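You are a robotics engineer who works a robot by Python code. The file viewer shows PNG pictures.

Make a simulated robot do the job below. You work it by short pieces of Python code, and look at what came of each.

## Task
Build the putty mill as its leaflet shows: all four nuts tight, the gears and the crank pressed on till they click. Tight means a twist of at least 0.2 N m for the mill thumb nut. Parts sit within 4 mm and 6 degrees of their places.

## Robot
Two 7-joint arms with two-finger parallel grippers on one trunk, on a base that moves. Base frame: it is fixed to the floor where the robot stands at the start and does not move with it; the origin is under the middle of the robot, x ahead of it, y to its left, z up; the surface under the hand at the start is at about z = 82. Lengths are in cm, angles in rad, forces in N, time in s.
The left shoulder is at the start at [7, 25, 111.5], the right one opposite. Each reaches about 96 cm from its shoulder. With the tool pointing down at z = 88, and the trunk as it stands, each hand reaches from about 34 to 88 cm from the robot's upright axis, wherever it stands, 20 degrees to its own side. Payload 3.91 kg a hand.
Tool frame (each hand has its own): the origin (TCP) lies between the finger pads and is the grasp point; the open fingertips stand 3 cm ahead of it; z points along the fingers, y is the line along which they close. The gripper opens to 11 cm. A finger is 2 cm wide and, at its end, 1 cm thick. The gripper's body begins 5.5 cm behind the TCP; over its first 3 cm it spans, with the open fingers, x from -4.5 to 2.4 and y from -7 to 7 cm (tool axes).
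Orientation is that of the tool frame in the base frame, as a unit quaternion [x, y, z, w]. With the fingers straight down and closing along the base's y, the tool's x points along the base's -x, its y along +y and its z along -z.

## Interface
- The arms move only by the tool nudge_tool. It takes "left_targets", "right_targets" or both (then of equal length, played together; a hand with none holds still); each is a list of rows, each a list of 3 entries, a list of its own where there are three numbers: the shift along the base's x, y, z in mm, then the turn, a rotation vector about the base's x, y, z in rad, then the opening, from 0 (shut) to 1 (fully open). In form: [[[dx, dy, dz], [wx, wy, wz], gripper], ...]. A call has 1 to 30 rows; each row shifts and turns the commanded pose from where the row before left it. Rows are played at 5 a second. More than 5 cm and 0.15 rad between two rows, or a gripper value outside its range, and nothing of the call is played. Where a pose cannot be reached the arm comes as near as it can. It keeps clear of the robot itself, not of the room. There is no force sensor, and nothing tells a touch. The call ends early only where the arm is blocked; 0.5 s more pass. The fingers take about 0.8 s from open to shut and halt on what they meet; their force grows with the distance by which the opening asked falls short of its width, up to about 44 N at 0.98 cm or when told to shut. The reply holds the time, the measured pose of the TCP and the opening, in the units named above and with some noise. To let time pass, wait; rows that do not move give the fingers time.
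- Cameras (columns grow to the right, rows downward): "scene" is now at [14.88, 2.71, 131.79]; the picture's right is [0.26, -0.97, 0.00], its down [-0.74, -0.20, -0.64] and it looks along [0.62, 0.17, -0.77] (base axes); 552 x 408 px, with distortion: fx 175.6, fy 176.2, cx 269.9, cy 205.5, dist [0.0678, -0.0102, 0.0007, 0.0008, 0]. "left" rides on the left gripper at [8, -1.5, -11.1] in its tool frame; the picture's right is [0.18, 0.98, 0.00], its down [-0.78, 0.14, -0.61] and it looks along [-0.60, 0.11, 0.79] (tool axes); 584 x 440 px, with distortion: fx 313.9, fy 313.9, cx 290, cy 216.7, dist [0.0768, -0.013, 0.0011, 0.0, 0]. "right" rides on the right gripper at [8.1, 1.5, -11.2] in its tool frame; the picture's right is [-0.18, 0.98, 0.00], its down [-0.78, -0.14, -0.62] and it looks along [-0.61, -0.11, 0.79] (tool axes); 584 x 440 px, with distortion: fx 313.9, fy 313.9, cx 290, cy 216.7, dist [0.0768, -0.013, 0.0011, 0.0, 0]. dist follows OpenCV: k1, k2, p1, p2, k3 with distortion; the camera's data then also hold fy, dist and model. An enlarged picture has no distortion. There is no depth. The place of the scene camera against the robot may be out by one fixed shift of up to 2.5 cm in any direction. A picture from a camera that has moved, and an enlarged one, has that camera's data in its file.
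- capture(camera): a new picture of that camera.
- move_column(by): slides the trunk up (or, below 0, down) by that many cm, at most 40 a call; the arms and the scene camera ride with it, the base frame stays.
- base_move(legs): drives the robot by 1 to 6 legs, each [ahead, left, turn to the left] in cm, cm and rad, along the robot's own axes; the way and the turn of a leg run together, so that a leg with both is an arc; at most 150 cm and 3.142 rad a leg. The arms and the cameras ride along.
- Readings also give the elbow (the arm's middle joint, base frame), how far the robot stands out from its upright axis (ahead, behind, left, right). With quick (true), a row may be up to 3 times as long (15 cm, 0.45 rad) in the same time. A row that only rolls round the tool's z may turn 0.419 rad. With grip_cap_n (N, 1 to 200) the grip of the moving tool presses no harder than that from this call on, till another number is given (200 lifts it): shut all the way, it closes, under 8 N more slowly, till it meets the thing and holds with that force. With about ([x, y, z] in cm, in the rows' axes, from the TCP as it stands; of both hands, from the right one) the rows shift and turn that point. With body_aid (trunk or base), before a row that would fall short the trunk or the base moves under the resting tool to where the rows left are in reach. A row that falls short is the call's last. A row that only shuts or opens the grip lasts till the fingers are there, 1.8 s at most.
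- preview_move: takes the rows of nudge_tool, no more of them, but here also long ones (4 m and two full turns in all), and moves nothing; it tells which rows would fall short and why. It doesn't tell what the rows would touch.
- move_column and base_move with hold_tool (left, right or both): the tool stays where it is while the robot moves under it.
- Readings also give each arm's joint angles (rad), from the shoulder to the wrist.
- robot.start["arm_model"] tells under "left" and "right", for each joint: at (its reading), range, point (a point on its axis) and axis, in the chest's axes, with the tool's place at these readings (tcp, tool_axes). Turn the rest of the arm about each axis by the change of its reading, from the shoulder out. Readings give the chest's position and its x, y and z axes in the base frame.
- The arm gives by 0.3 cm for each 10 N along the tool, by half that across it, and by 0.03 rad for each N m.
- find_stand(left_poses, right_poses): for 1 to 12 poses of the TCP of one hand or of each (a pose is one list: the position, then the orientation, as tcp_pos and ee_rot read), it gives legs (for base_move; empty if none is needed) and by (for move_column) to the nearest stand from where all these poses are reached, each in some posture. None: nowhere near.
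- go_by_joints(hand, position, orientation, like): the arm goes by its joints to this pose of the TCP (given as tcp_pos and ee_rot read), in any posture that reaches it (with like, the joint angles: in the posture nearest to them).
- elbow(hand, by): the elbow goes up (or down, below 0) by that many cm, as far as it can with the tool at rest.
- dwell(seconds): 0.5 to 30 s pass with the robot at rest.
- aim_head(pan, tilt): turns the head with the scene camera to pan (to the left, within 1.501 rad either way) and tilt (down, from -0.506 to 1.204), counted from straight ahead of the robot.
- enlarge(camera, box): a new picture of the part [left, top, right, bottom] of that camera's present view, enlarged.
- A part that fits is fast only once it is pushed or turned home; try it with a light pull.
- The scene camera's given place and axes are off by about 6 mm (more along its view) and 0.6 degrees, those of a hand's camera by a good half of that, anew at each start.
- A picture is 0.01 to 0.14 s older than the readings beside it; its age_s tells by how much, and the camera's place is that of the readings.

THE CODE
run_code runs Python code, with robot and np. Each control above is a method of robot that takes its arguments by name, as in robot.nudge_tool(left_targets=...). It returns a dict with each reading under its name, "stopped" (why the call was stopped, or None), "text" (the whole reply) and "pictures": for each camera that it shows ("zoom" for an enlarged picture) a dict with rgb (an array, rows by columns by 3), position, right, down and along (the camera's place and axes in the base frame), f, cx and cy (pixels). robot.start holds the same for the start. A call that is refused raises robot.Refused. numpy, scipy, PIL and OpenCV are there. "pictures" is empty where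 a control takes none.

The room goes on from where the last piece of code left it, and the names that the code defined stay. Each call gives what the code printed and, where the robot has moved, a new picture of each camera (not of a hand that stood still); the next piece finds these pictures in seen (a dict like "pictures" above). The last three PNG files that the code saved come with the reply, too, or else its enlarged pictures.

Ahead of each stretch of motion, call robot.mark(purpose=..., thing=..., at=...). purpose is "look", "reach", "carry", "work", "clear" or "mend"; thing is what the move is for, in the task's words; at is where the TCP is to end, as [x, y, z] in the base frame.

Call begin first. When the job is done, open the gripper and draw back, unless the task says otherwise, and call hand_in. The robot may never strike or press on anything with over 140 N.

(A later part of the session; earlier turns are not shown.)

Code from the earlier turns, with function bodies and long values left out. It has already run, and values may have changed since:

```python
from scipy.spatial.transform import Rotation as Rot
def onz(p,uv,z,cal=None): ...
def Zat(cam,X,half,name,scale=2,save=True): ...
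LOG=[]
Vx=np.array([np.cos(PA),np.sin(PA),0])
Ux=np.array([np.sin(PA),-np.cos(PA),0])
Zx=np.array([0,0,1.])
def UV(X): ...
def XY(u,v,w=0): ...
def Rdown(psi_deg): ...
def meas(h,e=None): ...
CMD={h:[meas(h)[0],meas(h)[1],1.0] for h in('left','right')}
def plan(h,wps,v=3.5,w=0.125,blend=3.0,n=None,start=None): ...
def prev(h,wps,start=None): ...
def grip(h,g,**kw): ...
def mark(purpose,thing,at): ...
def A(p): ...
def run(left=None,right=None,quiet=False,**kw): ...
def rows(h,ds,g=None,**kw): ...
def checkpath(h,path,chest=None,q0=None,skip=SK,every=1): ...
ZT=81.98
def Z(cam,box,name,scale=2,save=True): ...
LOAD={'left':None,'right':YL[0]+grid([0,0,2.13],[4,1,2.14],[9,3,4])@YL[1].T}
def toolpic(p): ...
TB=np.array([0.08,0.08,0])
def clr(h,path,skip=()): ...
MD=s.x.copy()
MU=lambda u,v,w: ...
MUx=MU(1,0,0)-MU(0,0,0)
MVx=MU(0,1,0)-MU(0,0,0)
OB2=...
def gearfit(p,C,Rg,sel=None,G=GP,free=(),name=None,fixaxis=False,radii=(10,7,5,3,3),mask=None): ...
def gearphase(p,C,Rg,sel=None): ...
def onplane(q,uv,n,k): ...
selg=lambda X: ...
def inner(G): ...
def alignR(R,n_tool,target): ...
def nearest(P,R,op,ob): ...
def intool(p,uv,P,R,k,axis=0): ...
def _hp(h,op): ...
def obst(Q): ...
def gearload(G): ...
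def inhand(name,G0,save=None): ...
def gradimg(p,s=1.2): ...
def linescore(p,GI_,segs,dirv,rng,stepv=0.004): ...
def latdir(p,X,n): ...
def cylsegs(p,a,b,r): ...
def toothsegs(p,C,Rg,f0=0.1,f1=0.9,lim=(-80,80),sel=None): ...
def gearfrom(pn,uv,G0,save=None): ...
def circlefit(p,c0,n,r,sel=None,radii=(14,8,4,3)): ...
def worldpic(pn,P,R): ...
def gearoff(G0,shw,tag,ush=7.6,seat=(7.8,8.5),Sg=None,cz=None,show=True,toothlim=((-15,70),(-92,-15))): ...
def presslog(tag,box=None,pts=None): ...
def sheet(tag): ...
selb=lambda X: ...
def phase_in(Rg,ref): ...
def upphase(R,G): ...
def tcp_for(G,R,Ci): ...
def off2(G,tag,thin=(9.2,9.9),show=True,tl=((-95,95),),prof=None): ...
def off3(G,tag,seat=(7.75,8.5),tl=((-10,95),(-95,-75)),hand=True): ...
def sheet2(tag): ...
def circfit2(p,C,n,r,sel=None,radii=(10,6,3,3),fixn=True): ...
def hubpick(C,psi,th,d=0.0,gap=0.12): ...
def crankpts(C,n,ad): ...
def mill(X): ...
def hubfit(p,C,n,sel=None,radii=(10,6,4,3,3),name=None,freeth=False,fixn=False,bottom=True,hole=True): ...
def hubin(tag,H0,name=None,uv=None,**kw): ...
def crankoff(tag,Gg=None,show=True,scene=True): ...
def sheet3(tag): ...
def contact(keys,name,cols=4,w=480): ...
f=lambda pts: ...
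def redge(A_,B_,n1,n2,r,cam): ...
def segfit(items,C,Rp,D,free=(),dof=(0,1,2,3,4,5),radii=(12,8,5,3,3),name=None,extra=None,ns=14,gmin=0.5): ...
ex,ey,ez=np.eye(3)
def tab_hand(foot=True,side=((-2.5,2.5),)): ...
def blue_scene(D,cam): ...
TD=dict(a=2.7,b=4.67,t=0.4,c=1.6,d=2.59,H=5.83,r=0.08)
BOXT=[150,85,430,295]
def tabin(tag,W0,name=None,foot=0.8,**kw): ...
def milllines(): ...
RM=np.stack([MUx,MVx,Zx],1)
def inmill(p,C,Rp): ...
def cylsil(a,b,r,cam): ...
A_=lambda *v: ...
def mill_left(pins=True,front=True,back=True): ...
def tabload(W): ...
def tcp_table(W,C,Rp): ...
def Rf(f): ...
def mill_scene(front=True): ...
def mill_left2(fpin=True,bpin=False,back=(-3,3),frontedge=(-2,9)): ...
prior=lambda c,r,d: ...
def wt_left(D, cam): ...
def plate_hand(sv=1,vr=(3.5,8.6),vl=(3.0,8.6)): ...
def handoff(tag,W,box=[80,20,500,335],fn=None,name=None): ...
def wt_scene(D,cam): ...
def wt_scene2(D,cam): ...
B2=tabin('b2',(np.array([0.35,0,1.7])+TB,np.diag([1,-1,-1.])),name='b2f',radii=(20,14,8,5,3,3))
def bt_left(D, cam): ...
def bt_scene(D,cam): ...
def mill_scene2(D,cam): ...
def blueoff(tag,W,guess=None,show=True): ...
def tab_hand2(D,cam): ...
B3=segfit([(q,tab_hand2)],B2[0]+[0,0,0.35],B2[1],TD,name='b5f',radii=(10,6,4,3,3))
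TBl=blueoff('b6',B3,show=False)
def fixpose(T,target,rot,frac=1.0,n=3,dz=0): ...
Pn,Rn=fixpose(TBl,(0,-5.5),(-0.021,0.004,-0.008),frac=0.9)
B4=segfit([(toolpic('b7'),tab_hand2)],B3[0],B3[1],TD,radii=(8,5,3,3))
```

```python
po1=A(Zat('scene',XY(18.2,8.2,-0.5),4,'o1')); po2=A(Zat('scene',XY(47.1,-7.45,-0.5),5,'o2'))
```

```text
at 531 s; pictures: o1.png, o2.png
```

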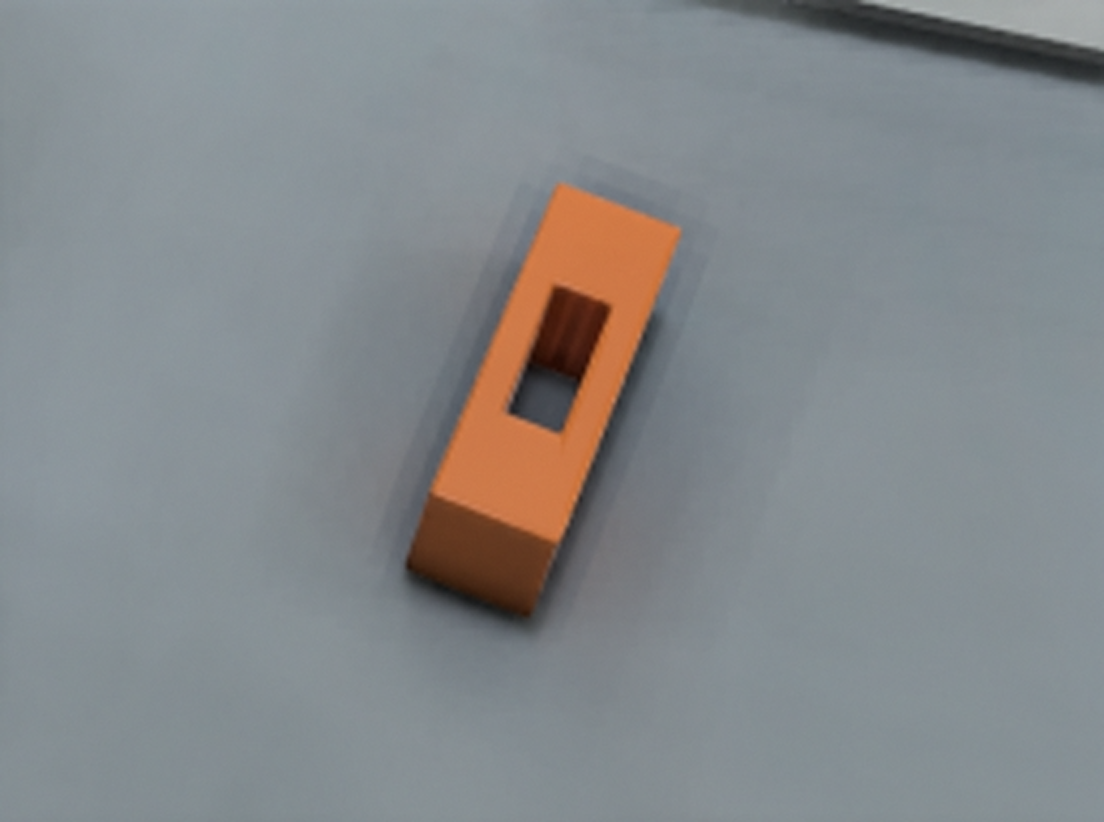

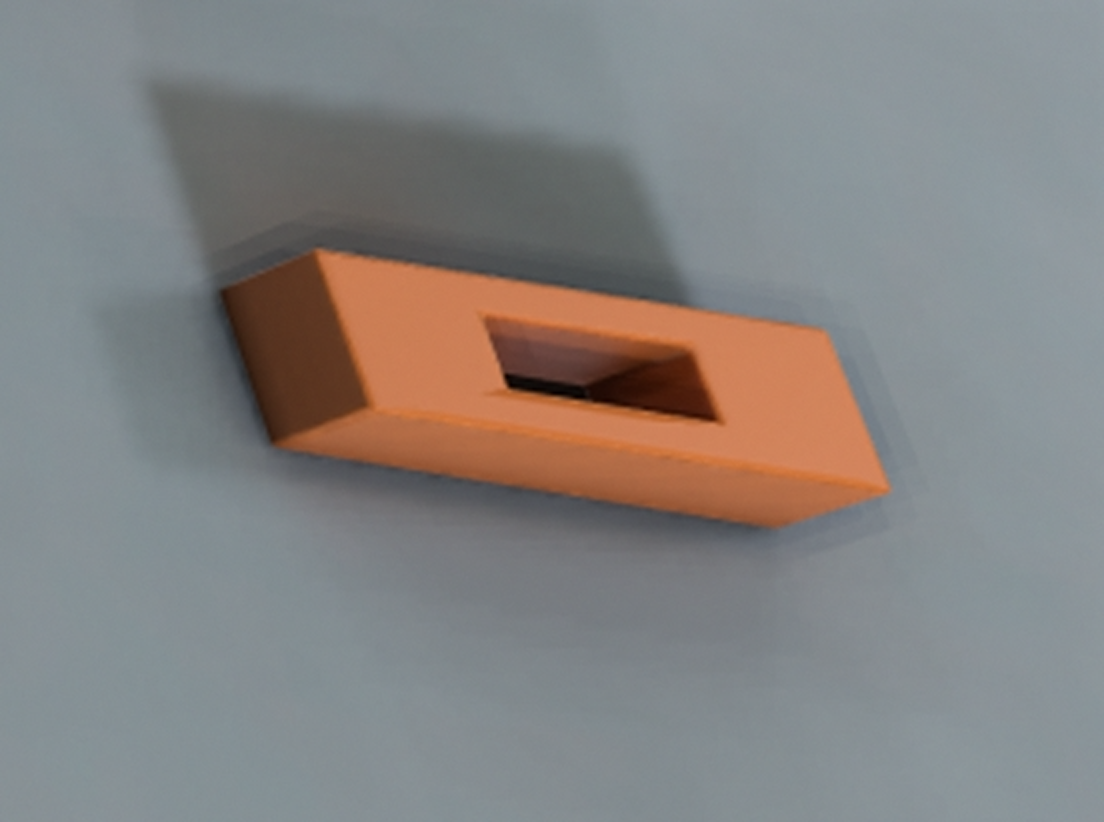

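```python
GD=dict(l=2.13,w=0.65,h=1.25,sl=0.85,sw=0.29)
def guide_fn(xr=None,slot=True,ends=(1,-1),sides=(1,-1),slotsides=(1,-1),low=True):
    def fn(D,cam):
        l,w,h,sl,sw=[D[k] for k in('l','w','h','sl','sw')]; S=[]; m=0.06
        for s in ends:
            S.append((A_(s*l,-w+m,0),A_(s*l,w-m,0)))
            if low and s*cam[0]>l+0.5:
                S.append((A_(s*l,-w+m,-h),A_(s*l,w-m,-h)))
                for t in(1,-1): S.append((A_(s*l,t*w,-m),A_(s*l,t*w,-h+m)))
        for t in sides:
            for x0,x1 in(xr or [(-l+m,l-m)]):
                S.append((A_(x0,t*w,0),A_(x1,t*w,0)))
                if low and t*cam[1]>w+0.25*cam[2]: S.append((A_(x0,t*w,-h),A_(x1,t*w,-h)))
        if slot:
            for s in(1,-1): S.append((A_(s*sl,-sw+m,0),A_(s*sl,sw-m,0)))
            for t in slotsides: S.append((A_(-sl+m,t*sw,0),A_(sl-m,t*sw,0)))
        return S
    return fn
GS=[]
for p_,pts,nm in((po1,[(562,183),(682,229),(557,542),(432,491)],'o1f'),(po2,[(826,330),(890,490),(371,406),(315,249)],'o2f')):
    cs=np.array([onz(p_,uv,ZT+1.25) for uv in pts]); x=cs[0]+cs[1]-cs[2]-cs[3]; x/=np.linalg.norm(x)
    g=segfit([(p_,guide_fn())],cs.mean(0),np.stack([x,np.cross(Zx,x),Zx],1),GD,free=('l','w','h','sl','sw'),dof=(0,1,2,5),radii=(8,5,3),name=nm,extra=lambda c,r,d:300*(c[2]-d['h']-ZT))
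    GS.append(g); print(UV(g[0]),'heading',np.degrees(np.arctan2(g[1][1,0],g[1][0,0])).round(1),{k:round(float(v),3) for k,v in g[2].items()},g[3:])
q=toolpic('b2'); nb=B2[1][:,2]
for nm,uv,k in [('L base near-left',(266,411),0),('L base near-right',(307,405),0),('L base far-right',(345,510),0),('R base near-left',(822,323),0),('R base near-right',(868,318),0),('R base far-left',(838,455),0)]:
    print(nm,(B2[1].T@(onplane(q,uv,nb,B2[0]@nb+k)-B2[0])).round(2))
```

```text
[18.    8.15  0.19] heading 9.6 {'l': 2.083, 'w': 0.648, 'h': 1.344, 'sl': 0.854, 'sw': 0.281} (np.float64(0.03), np.float64(0.51))
[46.78 -7.48  0.21] heading -62.6 {'l': 2.076, 'w': 0.629, 'h': 1.359, 'sl': 0.847, 'sw': 0.292} (np.float64(0.47), np.float64(0.94))
L base near-left [ 0.76  3.43 -0.  ]
L base near-right [ 0.76  2.94 -0.  ]
L base far-right [-0.76  2.95  0.  ]
R base near-left [ 0.76 -2.95 -0.  ]
R base near-right [ 0.73 -3.45  0.  ]
R base far-left [-1.02 -3.02  0.  ]
at 531 s; pictures: o1f0.png, o2f0.png
```

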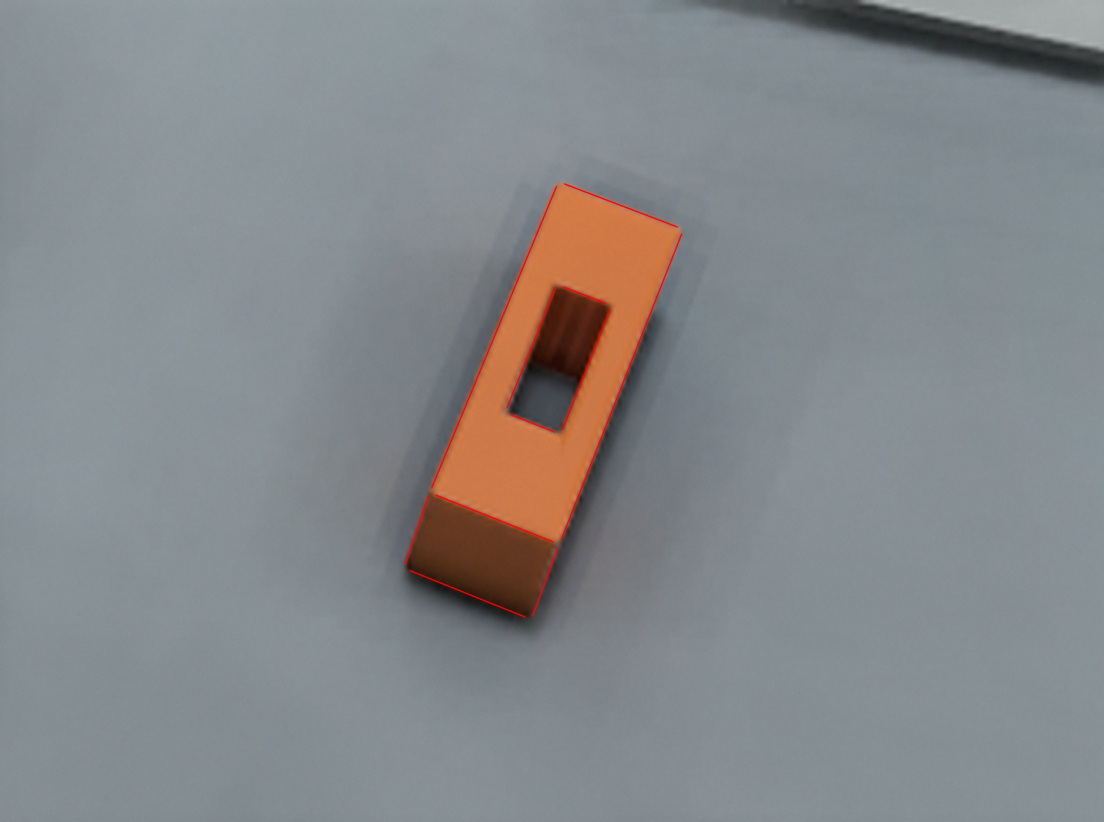

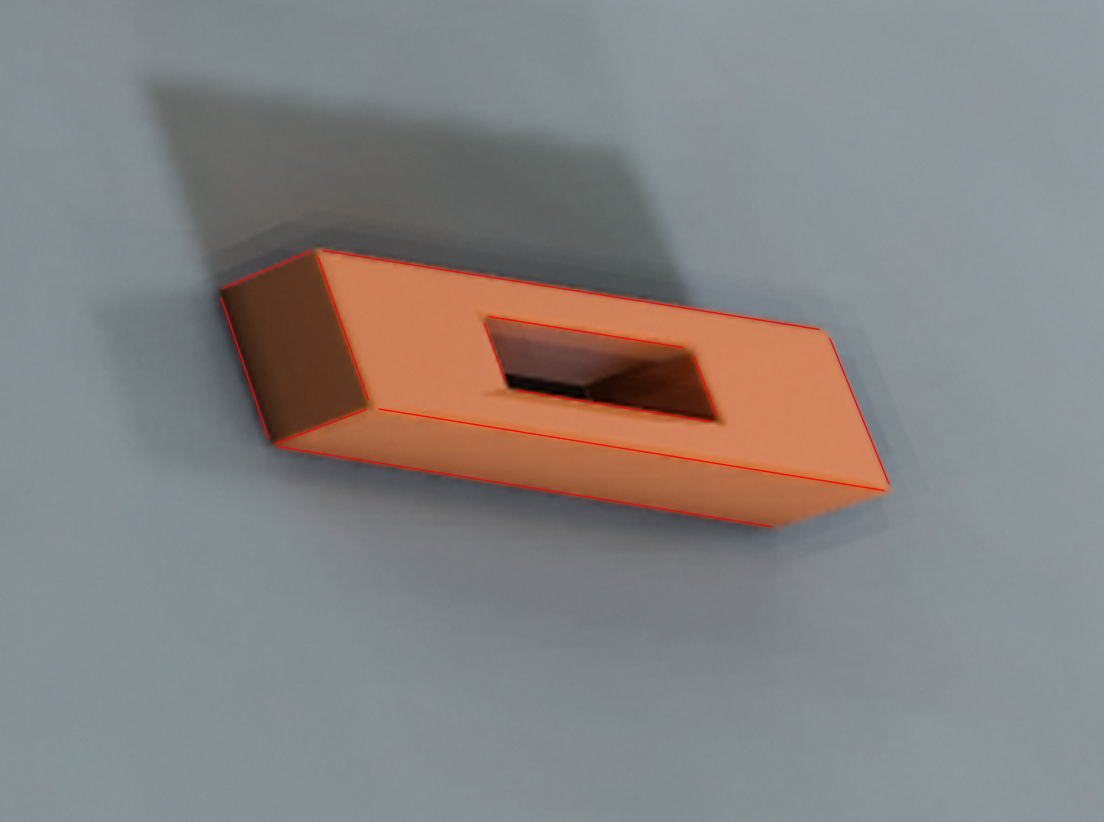

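```python
GD=dict(l=2.08,w=0.64,h=1.36,sl=0.85,sw=0.287)
LOAD['right']=None; OB2['blueM']=([MD[0],MD[1]-5.5,3.1],0,[4.7,2.7,3.1]); OB2['tenM']=([MD[0],MD[1]-5.5,6.6],0,[3.5,0.8,0.5]); OB2.pop('or1')
def guidepick(g,flip=False):
    x=g[1][:,0]*(-1 if flip else 1); R=Rdown(np.degrees(np.arctan2(x[1],x[0]))); P=g[0]-0.3*x; P[2]=ZT+0.1+3.0+0.17; return P,R
Pg1,Rg1=guidepick(GS[0]); Ph=Pg1+1.7*Zx
P0,R0,_=CMD['right']
wps=[(P0+3.6*Zx-0.8*MVx,R0,0.96),(P0+5.0*Zx-2.0*MVx+3*MUx,R0,0.85),(XY(16.5,-6,13),Rdown(17),0.4),(Ph+4*Zx-1.5*Vx+0.3*Ux,Rg1,0.25),(Ph,Rg1,0.25)]
path=plan('right',wps,v=3.2,w=0.125,start=(P0,R0,0.96),blend=2.0); print(len(path),clr('right',path),clr('right',[(Pg1,Rg1,0.25)])); checkpath('right',path); print(prev('right',wps))
print([mill(p).round(1).tolist() for p,r,g in path[:6]])
```

```text
15 [(0.38, 'finger', 'blueM'), (1.05, 'finger', 'mill'), (1.59, 'finger', 'tenM'), (2.01, 'finger', 'crank'), (2.81, 'finger', 'gearsM')] [(3.42, 'cam', 'leaf'), (3.47, 'body', 'crank'), (4.63, 'finger', 'plate'), (4.72, 'cam', 'gus25'), (6.18, 'finger', 'cradle')]
worst [((0.38, 'finger', 'blueM'), 0, np.float64(0.0), [1.57, -0.13, -1.57, 1.78, -1.59, 1.58, 1.9]), ((1.57, 'finger', 'mill'), 5, np.float64(0.0), [1.61, 0.14, -1.5, 2.07, -1.5, 1.62, 1.98]), ((1.63, 'finger', 'mill'), 1, np.float64(0.0), [1.59, -0.13, -1.54, 1.8, -1.56, 1.6, 1.92])] max ik err 0.0 end q [1.5, 0.38, -1.63, 1.85, -1.66, 1.5, 1.68]
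every row is in reach
[[0.1, -6.2, 9.2], [0.6, -6.8, 11.3], [2.6, -7.6, 12.7], [5.4, -7.6, 13.1], [8.4, -7.2, 13.0], [11.3, -6.8, 13.0]]
at 531 s; pictures: scene
```

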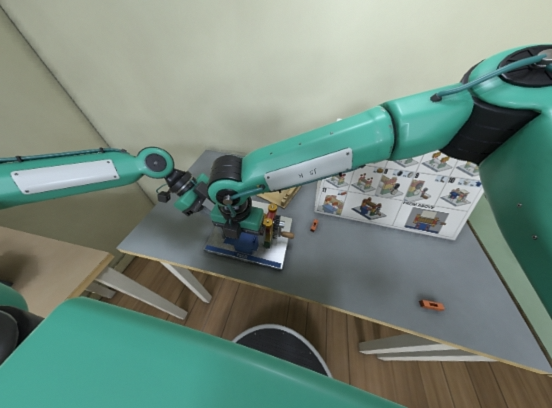

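```python
wps[2]=(XY(17.5,-6,13),Rdown(17),0.4)
path=plan('right',wps,v=3.2,w=0.125,start=(P0,R0,0.96),blend=1.6,n=16); print(clr('right',path))
mark('clear','blue table',wps[0][0])
grip('right',0.96,quiet=True)
mark('reach','orange guide',Ph)
run(right=path)
BOXO=[215,95,365,225]
Z('right',BOXO,'g1'); Zat('scene',MU(0,-4,5),11,'b_after')
```

```text
[(0.38, 'finger', 'blueM'), (1.04, 'finger', 'mill'), (1.59, 'finger', 'tenM'), (2.43, 'finger', 'crank'), (2.8, 'finger', 'gearsM')]
right t 535.7 P [51.2  18.39 87.02] UV [17.86  7.72  3.89] head 9.5 err [-0.16  0.03  0.07] [-0.     0.002 -0.002] w 4.13 q [1.777, 0.326, -1.95, 1.861, -1.466, 1.218, 1.689] elb [58.99, -15.95, 118.82]
at 536 s; pictures: scene, right, g1.png, b_after.png
```

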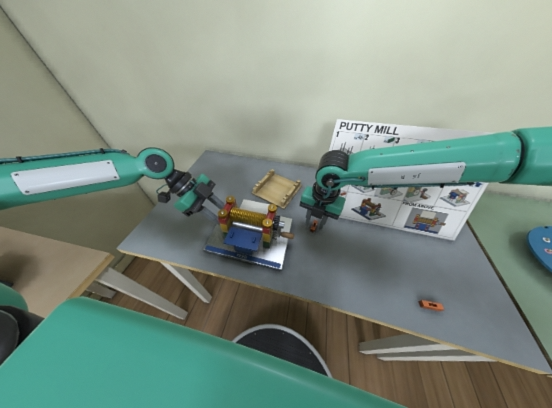

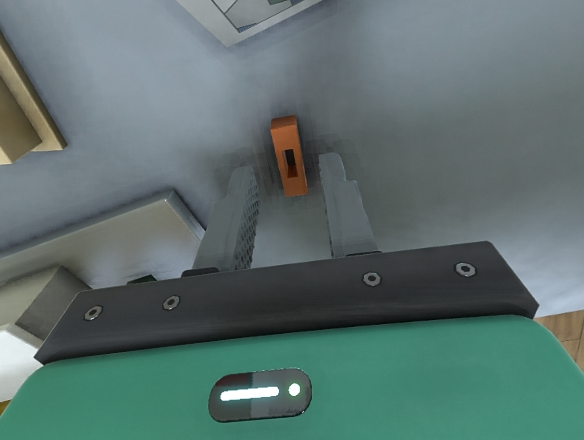

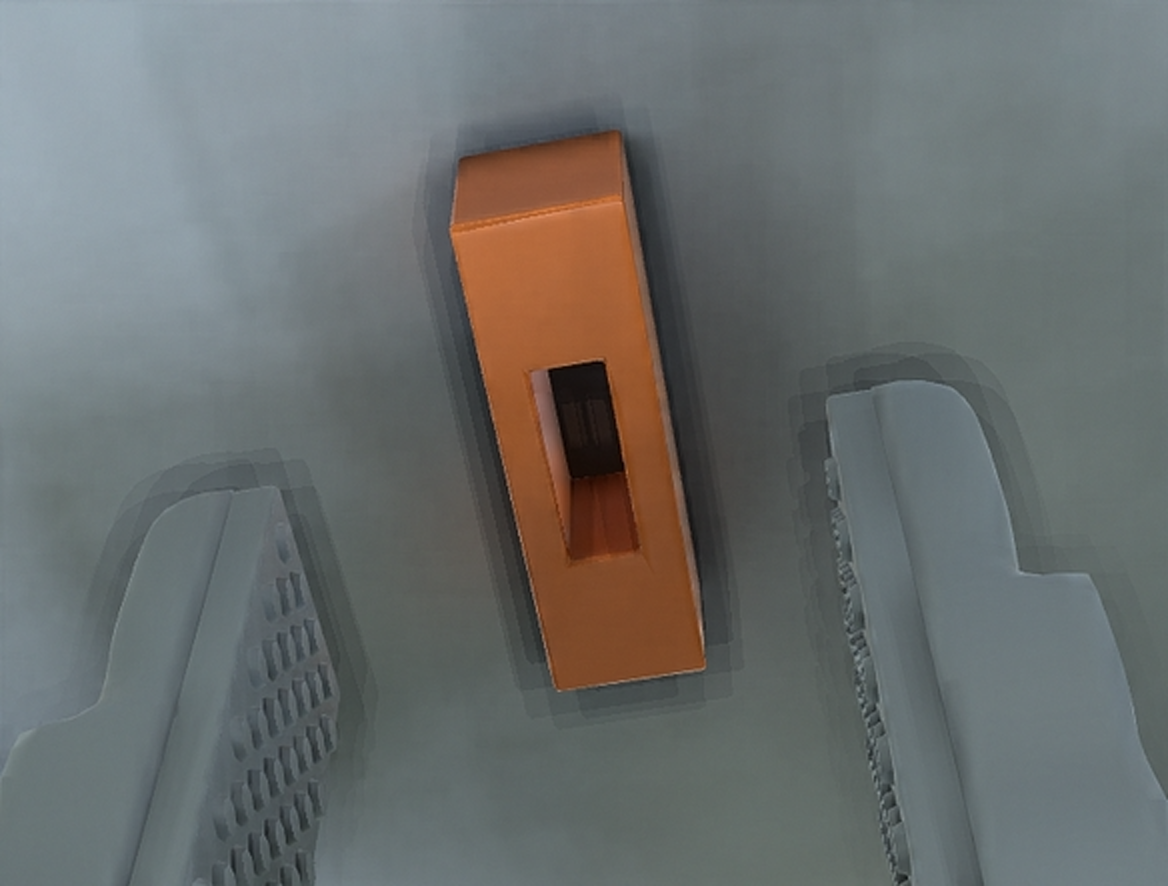

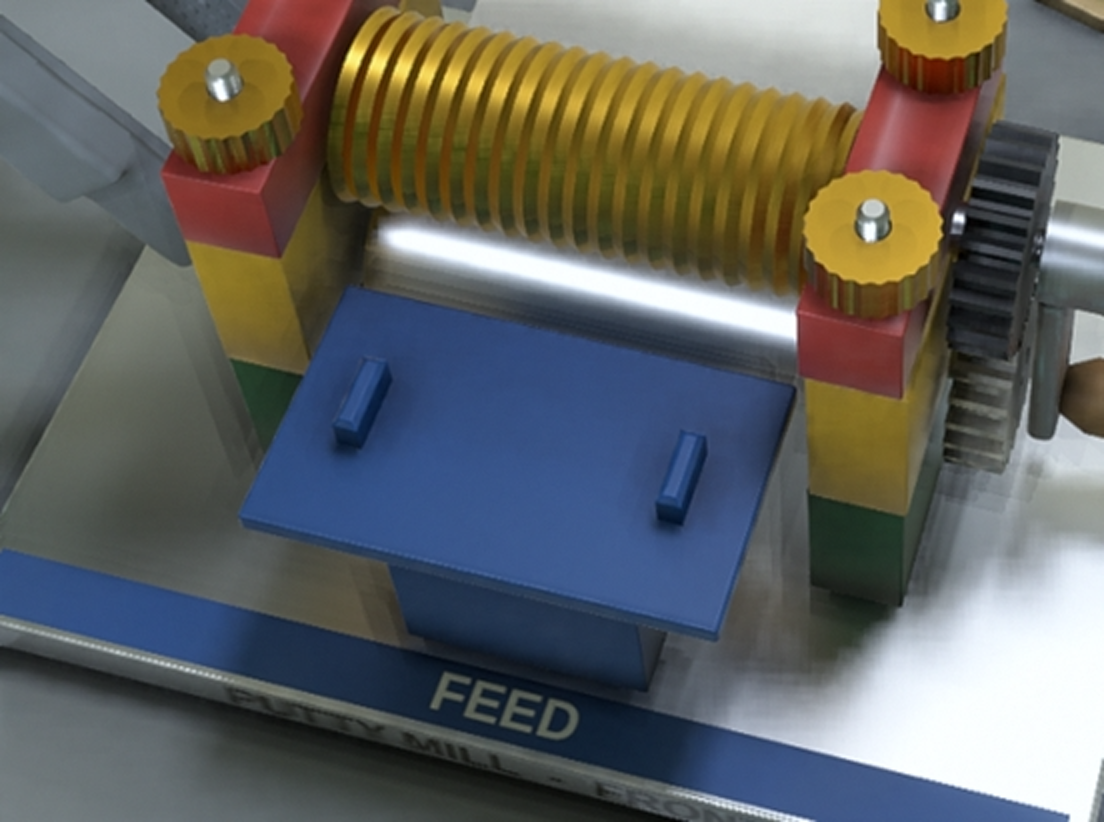

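```python
P,R=meas('right'); q=toolpic('g1'); nz=R.T@Zx; FL=np.diag([1,-1,-1.])
cs=np.array([onplane(q,uv,nz,ZT+0.1+1.36-P[2]) for uv in[(451,231),(626,201),(705,668),(556,691)]]); print(cs.round(2))
Gh1=segfit([(q,guide_fn())],cs.mean(0),FL,GD,dof=(0,1,2,5),radii=(12,8,5,3,3)); print(Gh1[0],Rot.from_matrix(FL@Gh1[1]).as_rotvec().round(4),Gh1[3:],UV(P+R@(Gh1[0]-TB)))
Gh1b=segfit([(q,guide_fn())],Gh1[0],Gh1[1],GD,dof=(0,1,2,5),free=('w','h','sl','sw'),radii=(5,3,3),name='g1f'); print(Gh1b[0],{k:round(float(v),3) for k,v in Gh1b[2].items()},Gh1b[3:])
```

```text
[[ 2.57 -0.36  3.57]
 [ 2.58  0.92  3.57]
 [-1.49  0.91  3.58]
 [-1.5  -0.35  3.58]]
[0.4861 0.2594 3.7119] [ 0.      0.     -0.0018] (np.float64(0.49), np.float64(1.05)) [18.11  8.07  0.18]
[0.4936 0.2608 3.7035] {'l': 2.08, 'w': 0.644, 'h': 1.335, 'sl': 0.84, 'sw': 0.288} (np.float64(0.48), np.float64(0.96))
at 536 s; pictures: g1f0.png
```

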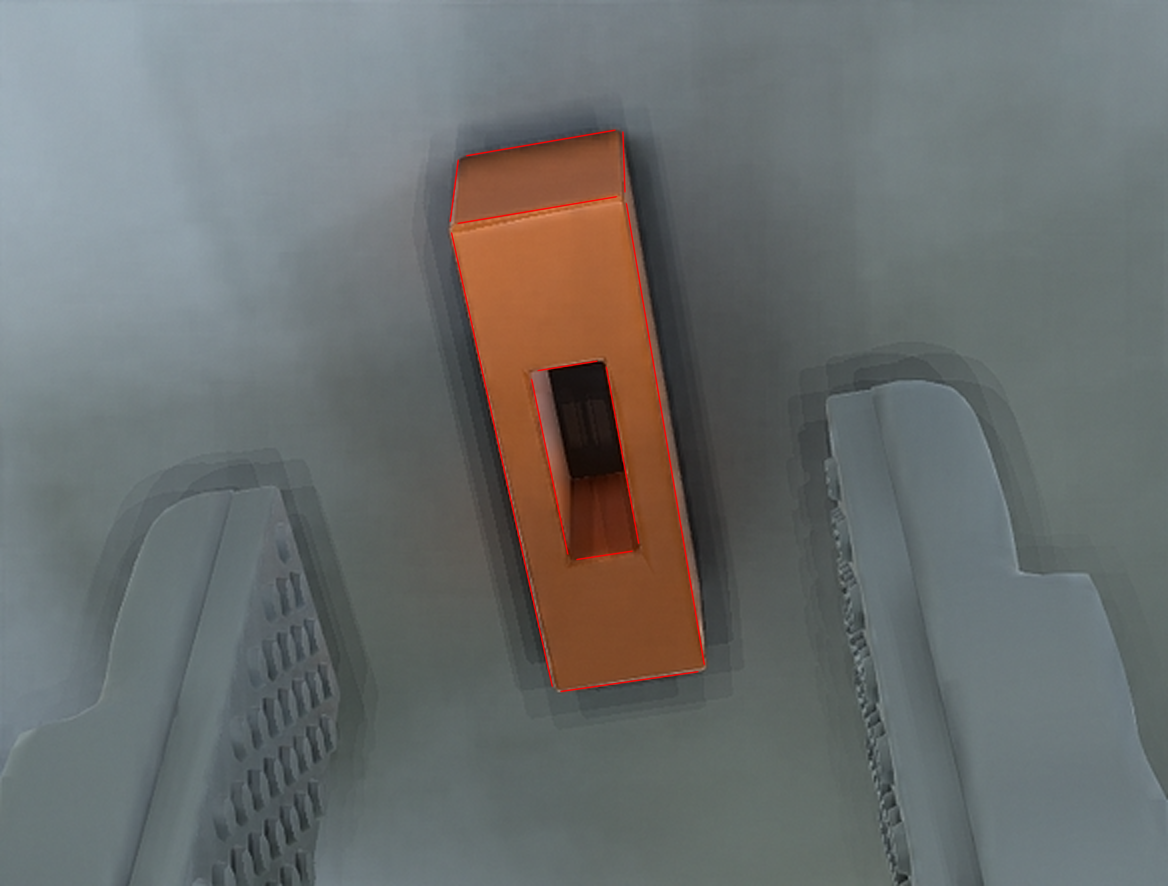

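```python
GD.update(w=0.644,h=1.345,sl=0.843)
dt=(Gh1b[0]-TB)-np.array([0.3,0,1.88]); dt[:2]*=0.8
Pn=CMD['right'][0]+R@dt
mark('reach','orange guide',Pn)
run(right=plan('right',[(Pn,None,0.22)],v=1.2),quiet=True)
grip('right',0.0,grip_cap_n=16)
gin=guide_fn(xr=[(1.0,2.0)],slotsides=(1,),ends=(1,-1))
def guidein(tag,G0,name=None,radii=(14,8,5,3,3),dof=(0,1,2,4,5)):
    Z('right',BOXO,tag,save=False); q=toolpic(tag); G=segfit([(q,gin)],G0[0],G0[1],GD,dof=(0,1,2),radii=radii)
    G=segfit([(q,gin)],G[0],G[1],GD,dof=dof,radii=(4,3,3),name=name,extra=lambda c,r,d:200*Rot.from_matrix(G0[1].T@r).as_rotvec())
    print('guide in hand',G[0],Rot.from_matrix(FL@G[1]).as_rotvec().round(4),G[3:],'w',LOG[-1]['right_gripper_width']); return G
Gi1=guidein('g2',(A_(0.3,0,1.88)+TB,FL),name='g2f')
```

```text
right t 539.2 P [51.44 18.3  85.1 ] UV [18.03  7.91  1.97] head 9.6 err [-0.03  0.07 -0.03] [-0.     0.002  0.001] w 1.22 q [1.768, 0.319, -1.979, 1.854, -1.478, 1.19, 1.689] elb [59.09, -15.55, 118.24]
guide in hand [0.4178 0.0785 1.8084] [ 0.      0.0086 -0.0003] (np.float64(0.35), np.float64(1.06)) w 1.22
at 539 s; pictures: scene, right, g2f0.png
```

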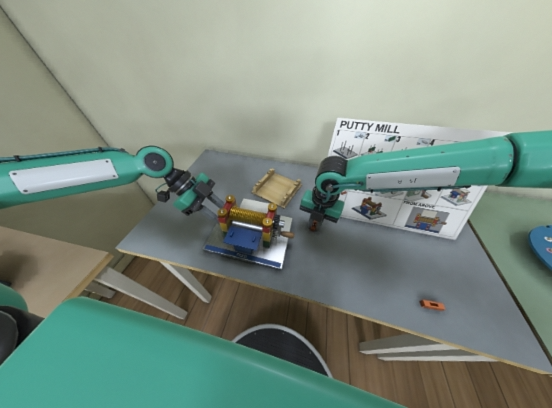

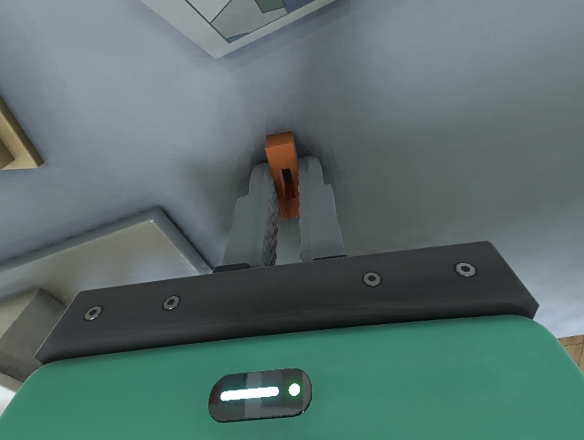

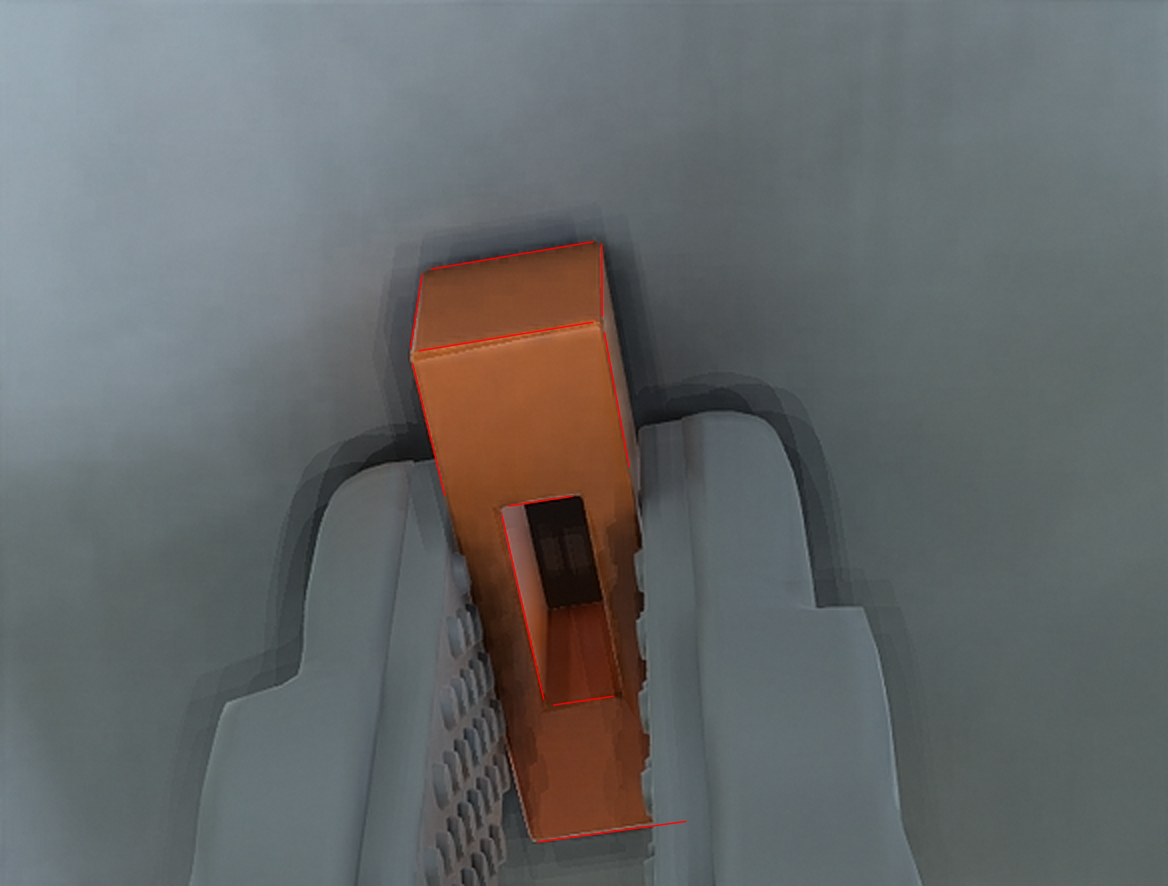

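```python
def guideload(G): return G[0]-TB+np.array([(x,y,z) for x in np.linspace(-2.1,2.1,5) for y in(-.65,.65) for z in(0,-1.36)])@G[1].T
LOAD['right']=guideload(Gi1); Gi1=(Gi1[0],FL)
RpG=np.stack([MVx,-MUx,Zx],1)
Pt,Rt=tcp_table(Gi1,MU(-3.1,-5.62,8.8),RpG)
Pc,Rc,_=CMD['right']
wps=[(Pc+5*Zx-1*Vx,Rc,None),(MU(17.5,-6.0,11.3),Rf(0.6),None),(Pt-2.2*MVx+11*MUx+0.9*Zx,Rt,None),(Pt-1.6*MVx+3.0*MUx+0.9*Zx,Rt,None),(Pt,Rt,None)]
path=plan('right',wps,v=3.0,w=0.11,blend=2.0); print(len(path),clr('right',path)); checkpath('right',path); txt=prev('right',wps); print(txt)
if 'every row is in reach' in txt and min(c[0] for c in clr('right',path) if c[2] not in('table','tenM'))>0.4:
    mark('carry','orange guide',Pt)
    run(right=path)
    Z('right',[190,70,450,265],'g3'); Z('left',[150,130,280,228],'g3l'); Zat('scene',MU(-1,-5.5,6.5),7,'g3s')
```

```text
16 [(-0.46, 'load', 'mill'), (0.34, 'load', 'tenM'), (0.96, 'load', 'table'), (1.22, 'load', 'blueM'), (3.01, 'load', 'gearsM')]
worst [((-0.46, 'load', 'mill'), 15, np.float64(0.0), [1.59, -0.2, -1.55, 1.67, -1.55, 1.59, 1.87]), ((0.04, 'load', 'mill'), 14, np.float64(0.0), [1.59, -0.18, -1.54, 1.71, -1.55, 1.59, 1.89]), ((0.86, 'load', 'mill'), 13, np.float64(0.0), [1.6, -0.14, -1.53, 1.79, -1.54, 1.6, 1.92])] max ik err 0.0 end q [1.59, -0.2, -1.55, 1.67, -1.55, 1.59, 1.87]
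every row is in reach
at 539 s; pictures: scene
```

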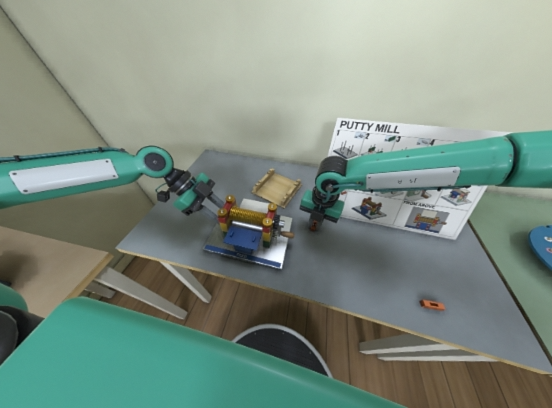

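```python
mark('carry','orange guide',Pt)
run(right=path)
Z('right',[190,70,450,265],'g3'); Z('left',[150,130,280,228],'g3l'); Zat('scene',MU(-1,-5.5,6.5),7,'g3s')
```

```text
right t 542.7 P [29.99 34.19 93.67] UV [-4.64 -6.19 10.54] head 21.6 err [-0.11  0.1  -0.07] [-0.003  0.004 -0.008] w 1.22 q [1.862, -0.227, -1.754, 1.686, -1.307, 1.299, 1.852] elb [50.24, 4.34, 122.32]
at 543 s; pictures: scene, right, g3.png, g3l.png, g3s.png
```

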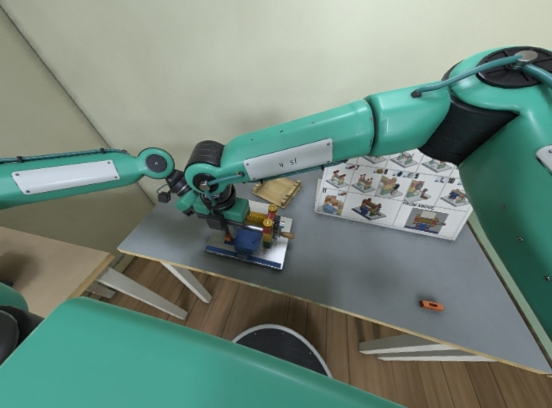

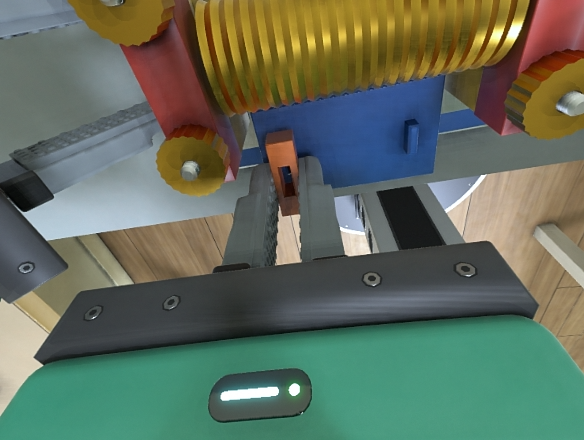

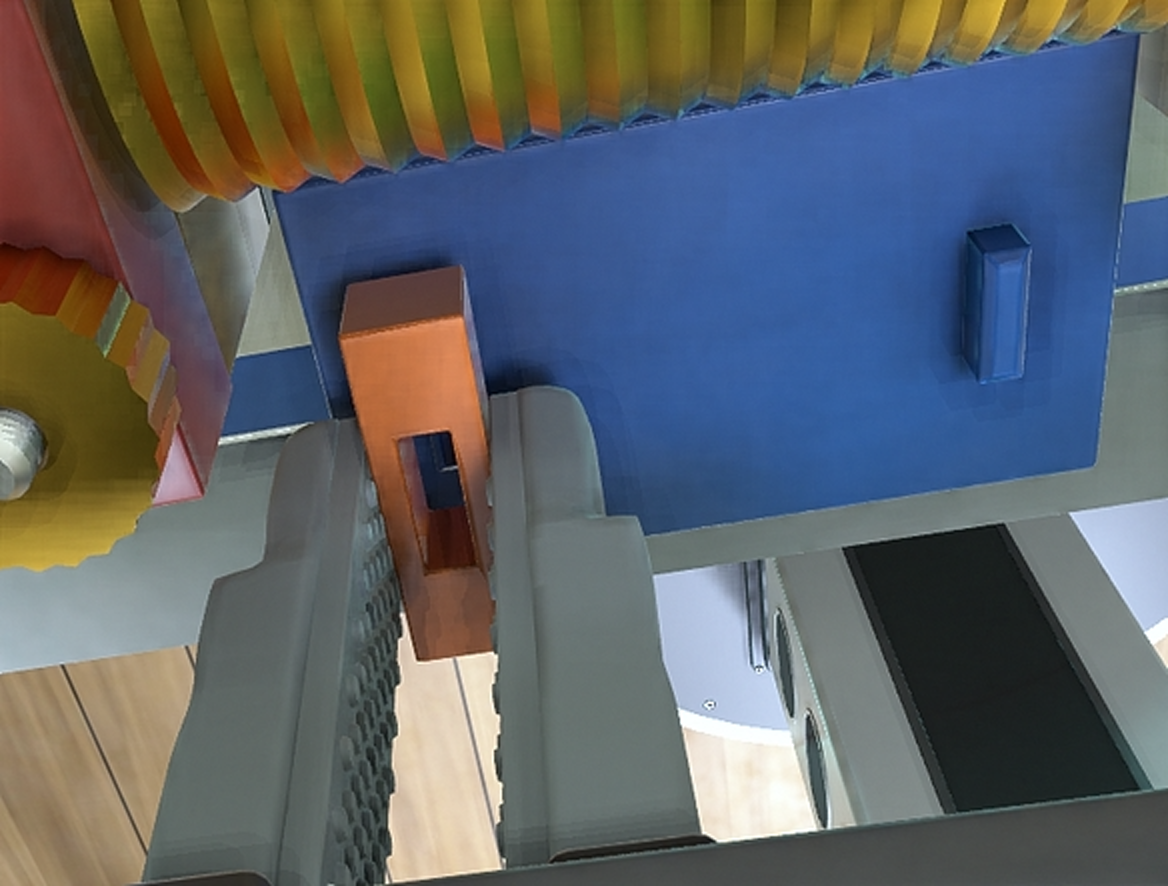

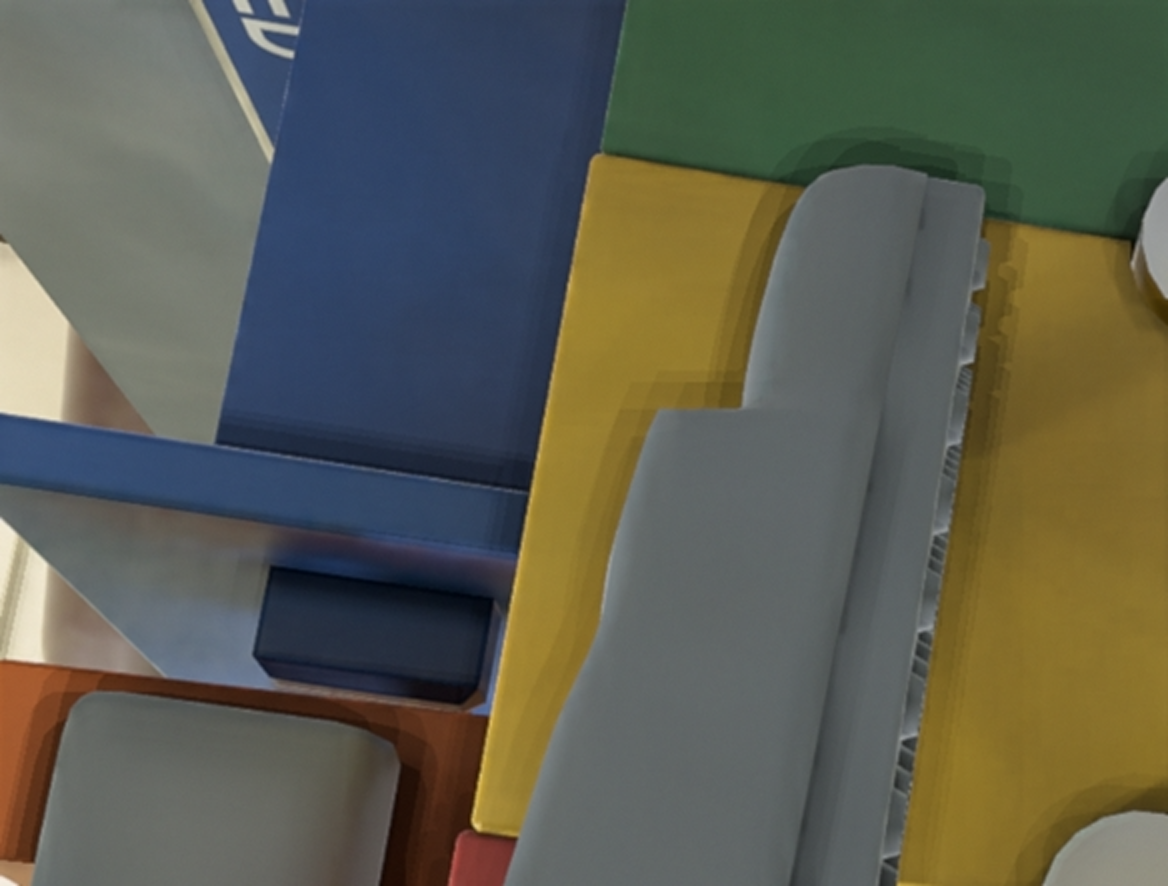

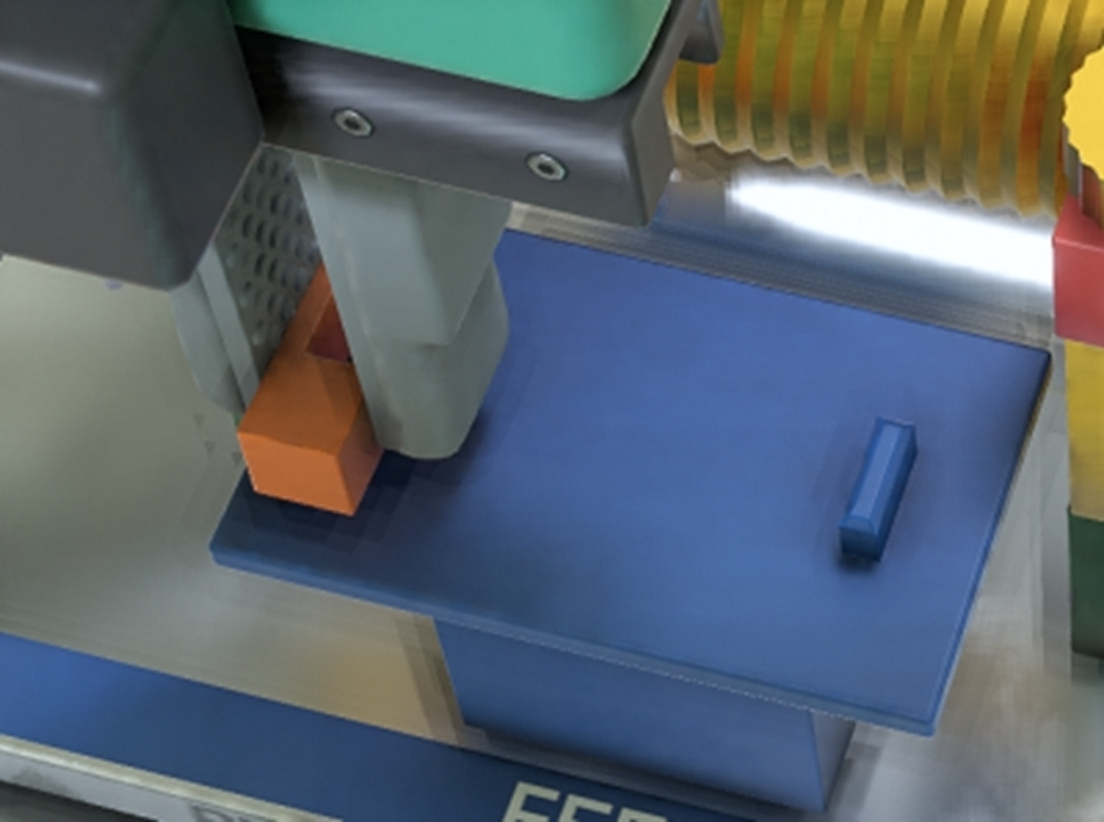

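```python
def blue_hand(side):
    """side +1: guide at the left tenon"""
    def fn(D,cam):
        a,b,t,c,d,H,r=[D[k] for k in'abtcdHr']
        S=[redge((-a,-side*4.3,0),(-a,side*0.8,0),-ex,ez,r,cam),redge((-2.4,-side*b,0),(1.0 if side<0 else 2.3,-side*b,0),-side*ey,ez,r,cam),redge((0.2,side*b,0),(2.2,side*b,0),side*ey,ez,r,cam)]
        S.append((A_(a-.03,-3,-.03),A_(a-.03,3,-.03)))
        return S
    return fn
def blue_sc(side):
    def fn(D,cam):
        a,b,t,c,d,H,r=[D[k] for k in'abtcdHr']
        S=[redge((-a,2.9,-t),(-a,b-.3,-t),-ex,-ez,r,cam),redge((-a,-b+.3,-t),(-a,-3.7,-t),-ex,-ez,r,cam),redge((-a+.2,b,0),(-1.7 if side>0 else 0,b,0),ey,ez,r,cam),redge((-a+.2,-b,-t),(2 if side>0 else -1.5,-b,-t),-ey,-ez,r,cam)]
        if side>0: S.append(redge((a,-4.3,0),(a,1,0),ex,ez,r,cam))
        return S
    return fn
def guide_sc(D,cam):
    l,w,h=D['l'],D['w'],D['h']; m=.08
    return [(A_(-l,-w+m,0),A_(-l,w-m,0)),(A_(-l,-w+m,-h),A_(-l,w-m,-h)),(A_(-l,w,-m),A_(-l,w,-h+m)),(A_(-l+m,w,0),A_(-.9,w,0)),(A_(-l+m,-w,-h),A_(-1.3,-w,-h))]
gin=lambda D,cam:guide_fn(xr=[(1.0,2.0)],slotsides=(1,),ends=(1,))(D,cam)+[(A_(-D['l'],-.1,0),A_(-D['l'],.55,0))]
BsG=None
def guideoff(tag,G0,side,show=True,box=None):
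    global BsG
    G=guidein(tag+'g',G0,radii=(6,4,3),dof=(0,1,2)); P,R=meas('right')
    Z('right',box or([190,70,450,265] if side>0 else [120,80,380,275]),tag+'h',save=False); q=toolpic(tag+'h')
    B=segfit([(q,blue_hand(side))],R.T@(MU(0.1,-5.62,6.1)-P)+TB,R.T@RpG,TD,dof=(0,1,2,5),radii=(16,10,6,4,3),name=tag+'h' if show else None)
    rel=lambda C,Rp:(A_(-(C[1]),C[0],C[2])-A_(-3.2*side,0,0),np.arctan2(Rp[1,0],Rp[0,0]))
    Ch=B[1].T@(G[0]-B[0]); Rh=B[1].T@G[1]; print('hand : off U,V, top height',rel(Ch,Rh)[0].round(3),'yaw %.3f'%rel(Ch,Rh)[1],B[3:])
    p=A(Zat('scene',MU(0,-5.5,6.5),7,tag+'s',save=False)); Bs=segfit([(p,blue_sc(side))],MU(0,-5.45,5.85) if BsG is None else BsG[0],RpG,TD,dof=(0,1),radii=(10,6,4,3)); BsG=Bs
    qs=inmill(p,Bs[0],Bs[1]); qh=inmill(toolpic(tag+'g'),B[0],B[1])
    Gs=segfit([(qs,guide_sc)],Ch,Rh,GD,dof=(0,1),radii=(12,8,5,3),name=tag+'s' if show else None); print('scene: off U,V',rel(Gs[0],Gs[1])[0].round(3),Bs[3:],Gs[3:])
    Gj=segfit([(qs,guide_sc),(qh,gin)],Gs[0]/2+Ch/2,Rh,GD,dof=(0,1,2),radii=(10,6,4,3)); print('joint: off',rel(Gj[0],Gj[1])[0].round(3),Gj[3:])
    return G,rel(Ch,Rh),rel(Gs[0],Gs[1]),B
Gi2,oh,os_,Bq=guideoff('g4',Gi1,1)
```

```text
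guide in hand [0.4384 0.0863 1.9528] [0. 0. 0.] (np.float64(0.62), np.float64(2.08)) w 1.22
hand : off U,V, top height [-0.1   -0.106  2.514] yaw -0.018 (np.float64(0.73), np.float64(2.13))
scene: off U,V [-0.066 -0.265  2.515] (np.float64(0.58), np.float64(1.0)) (np.float64(0.5), np.float64(1.44))
joint: off [-0.126 -0.175  2.36 ] (np.float64(0.94), np.float64(2.39))
at 543 s; pictures: g4h0.png, g4s0.png
```

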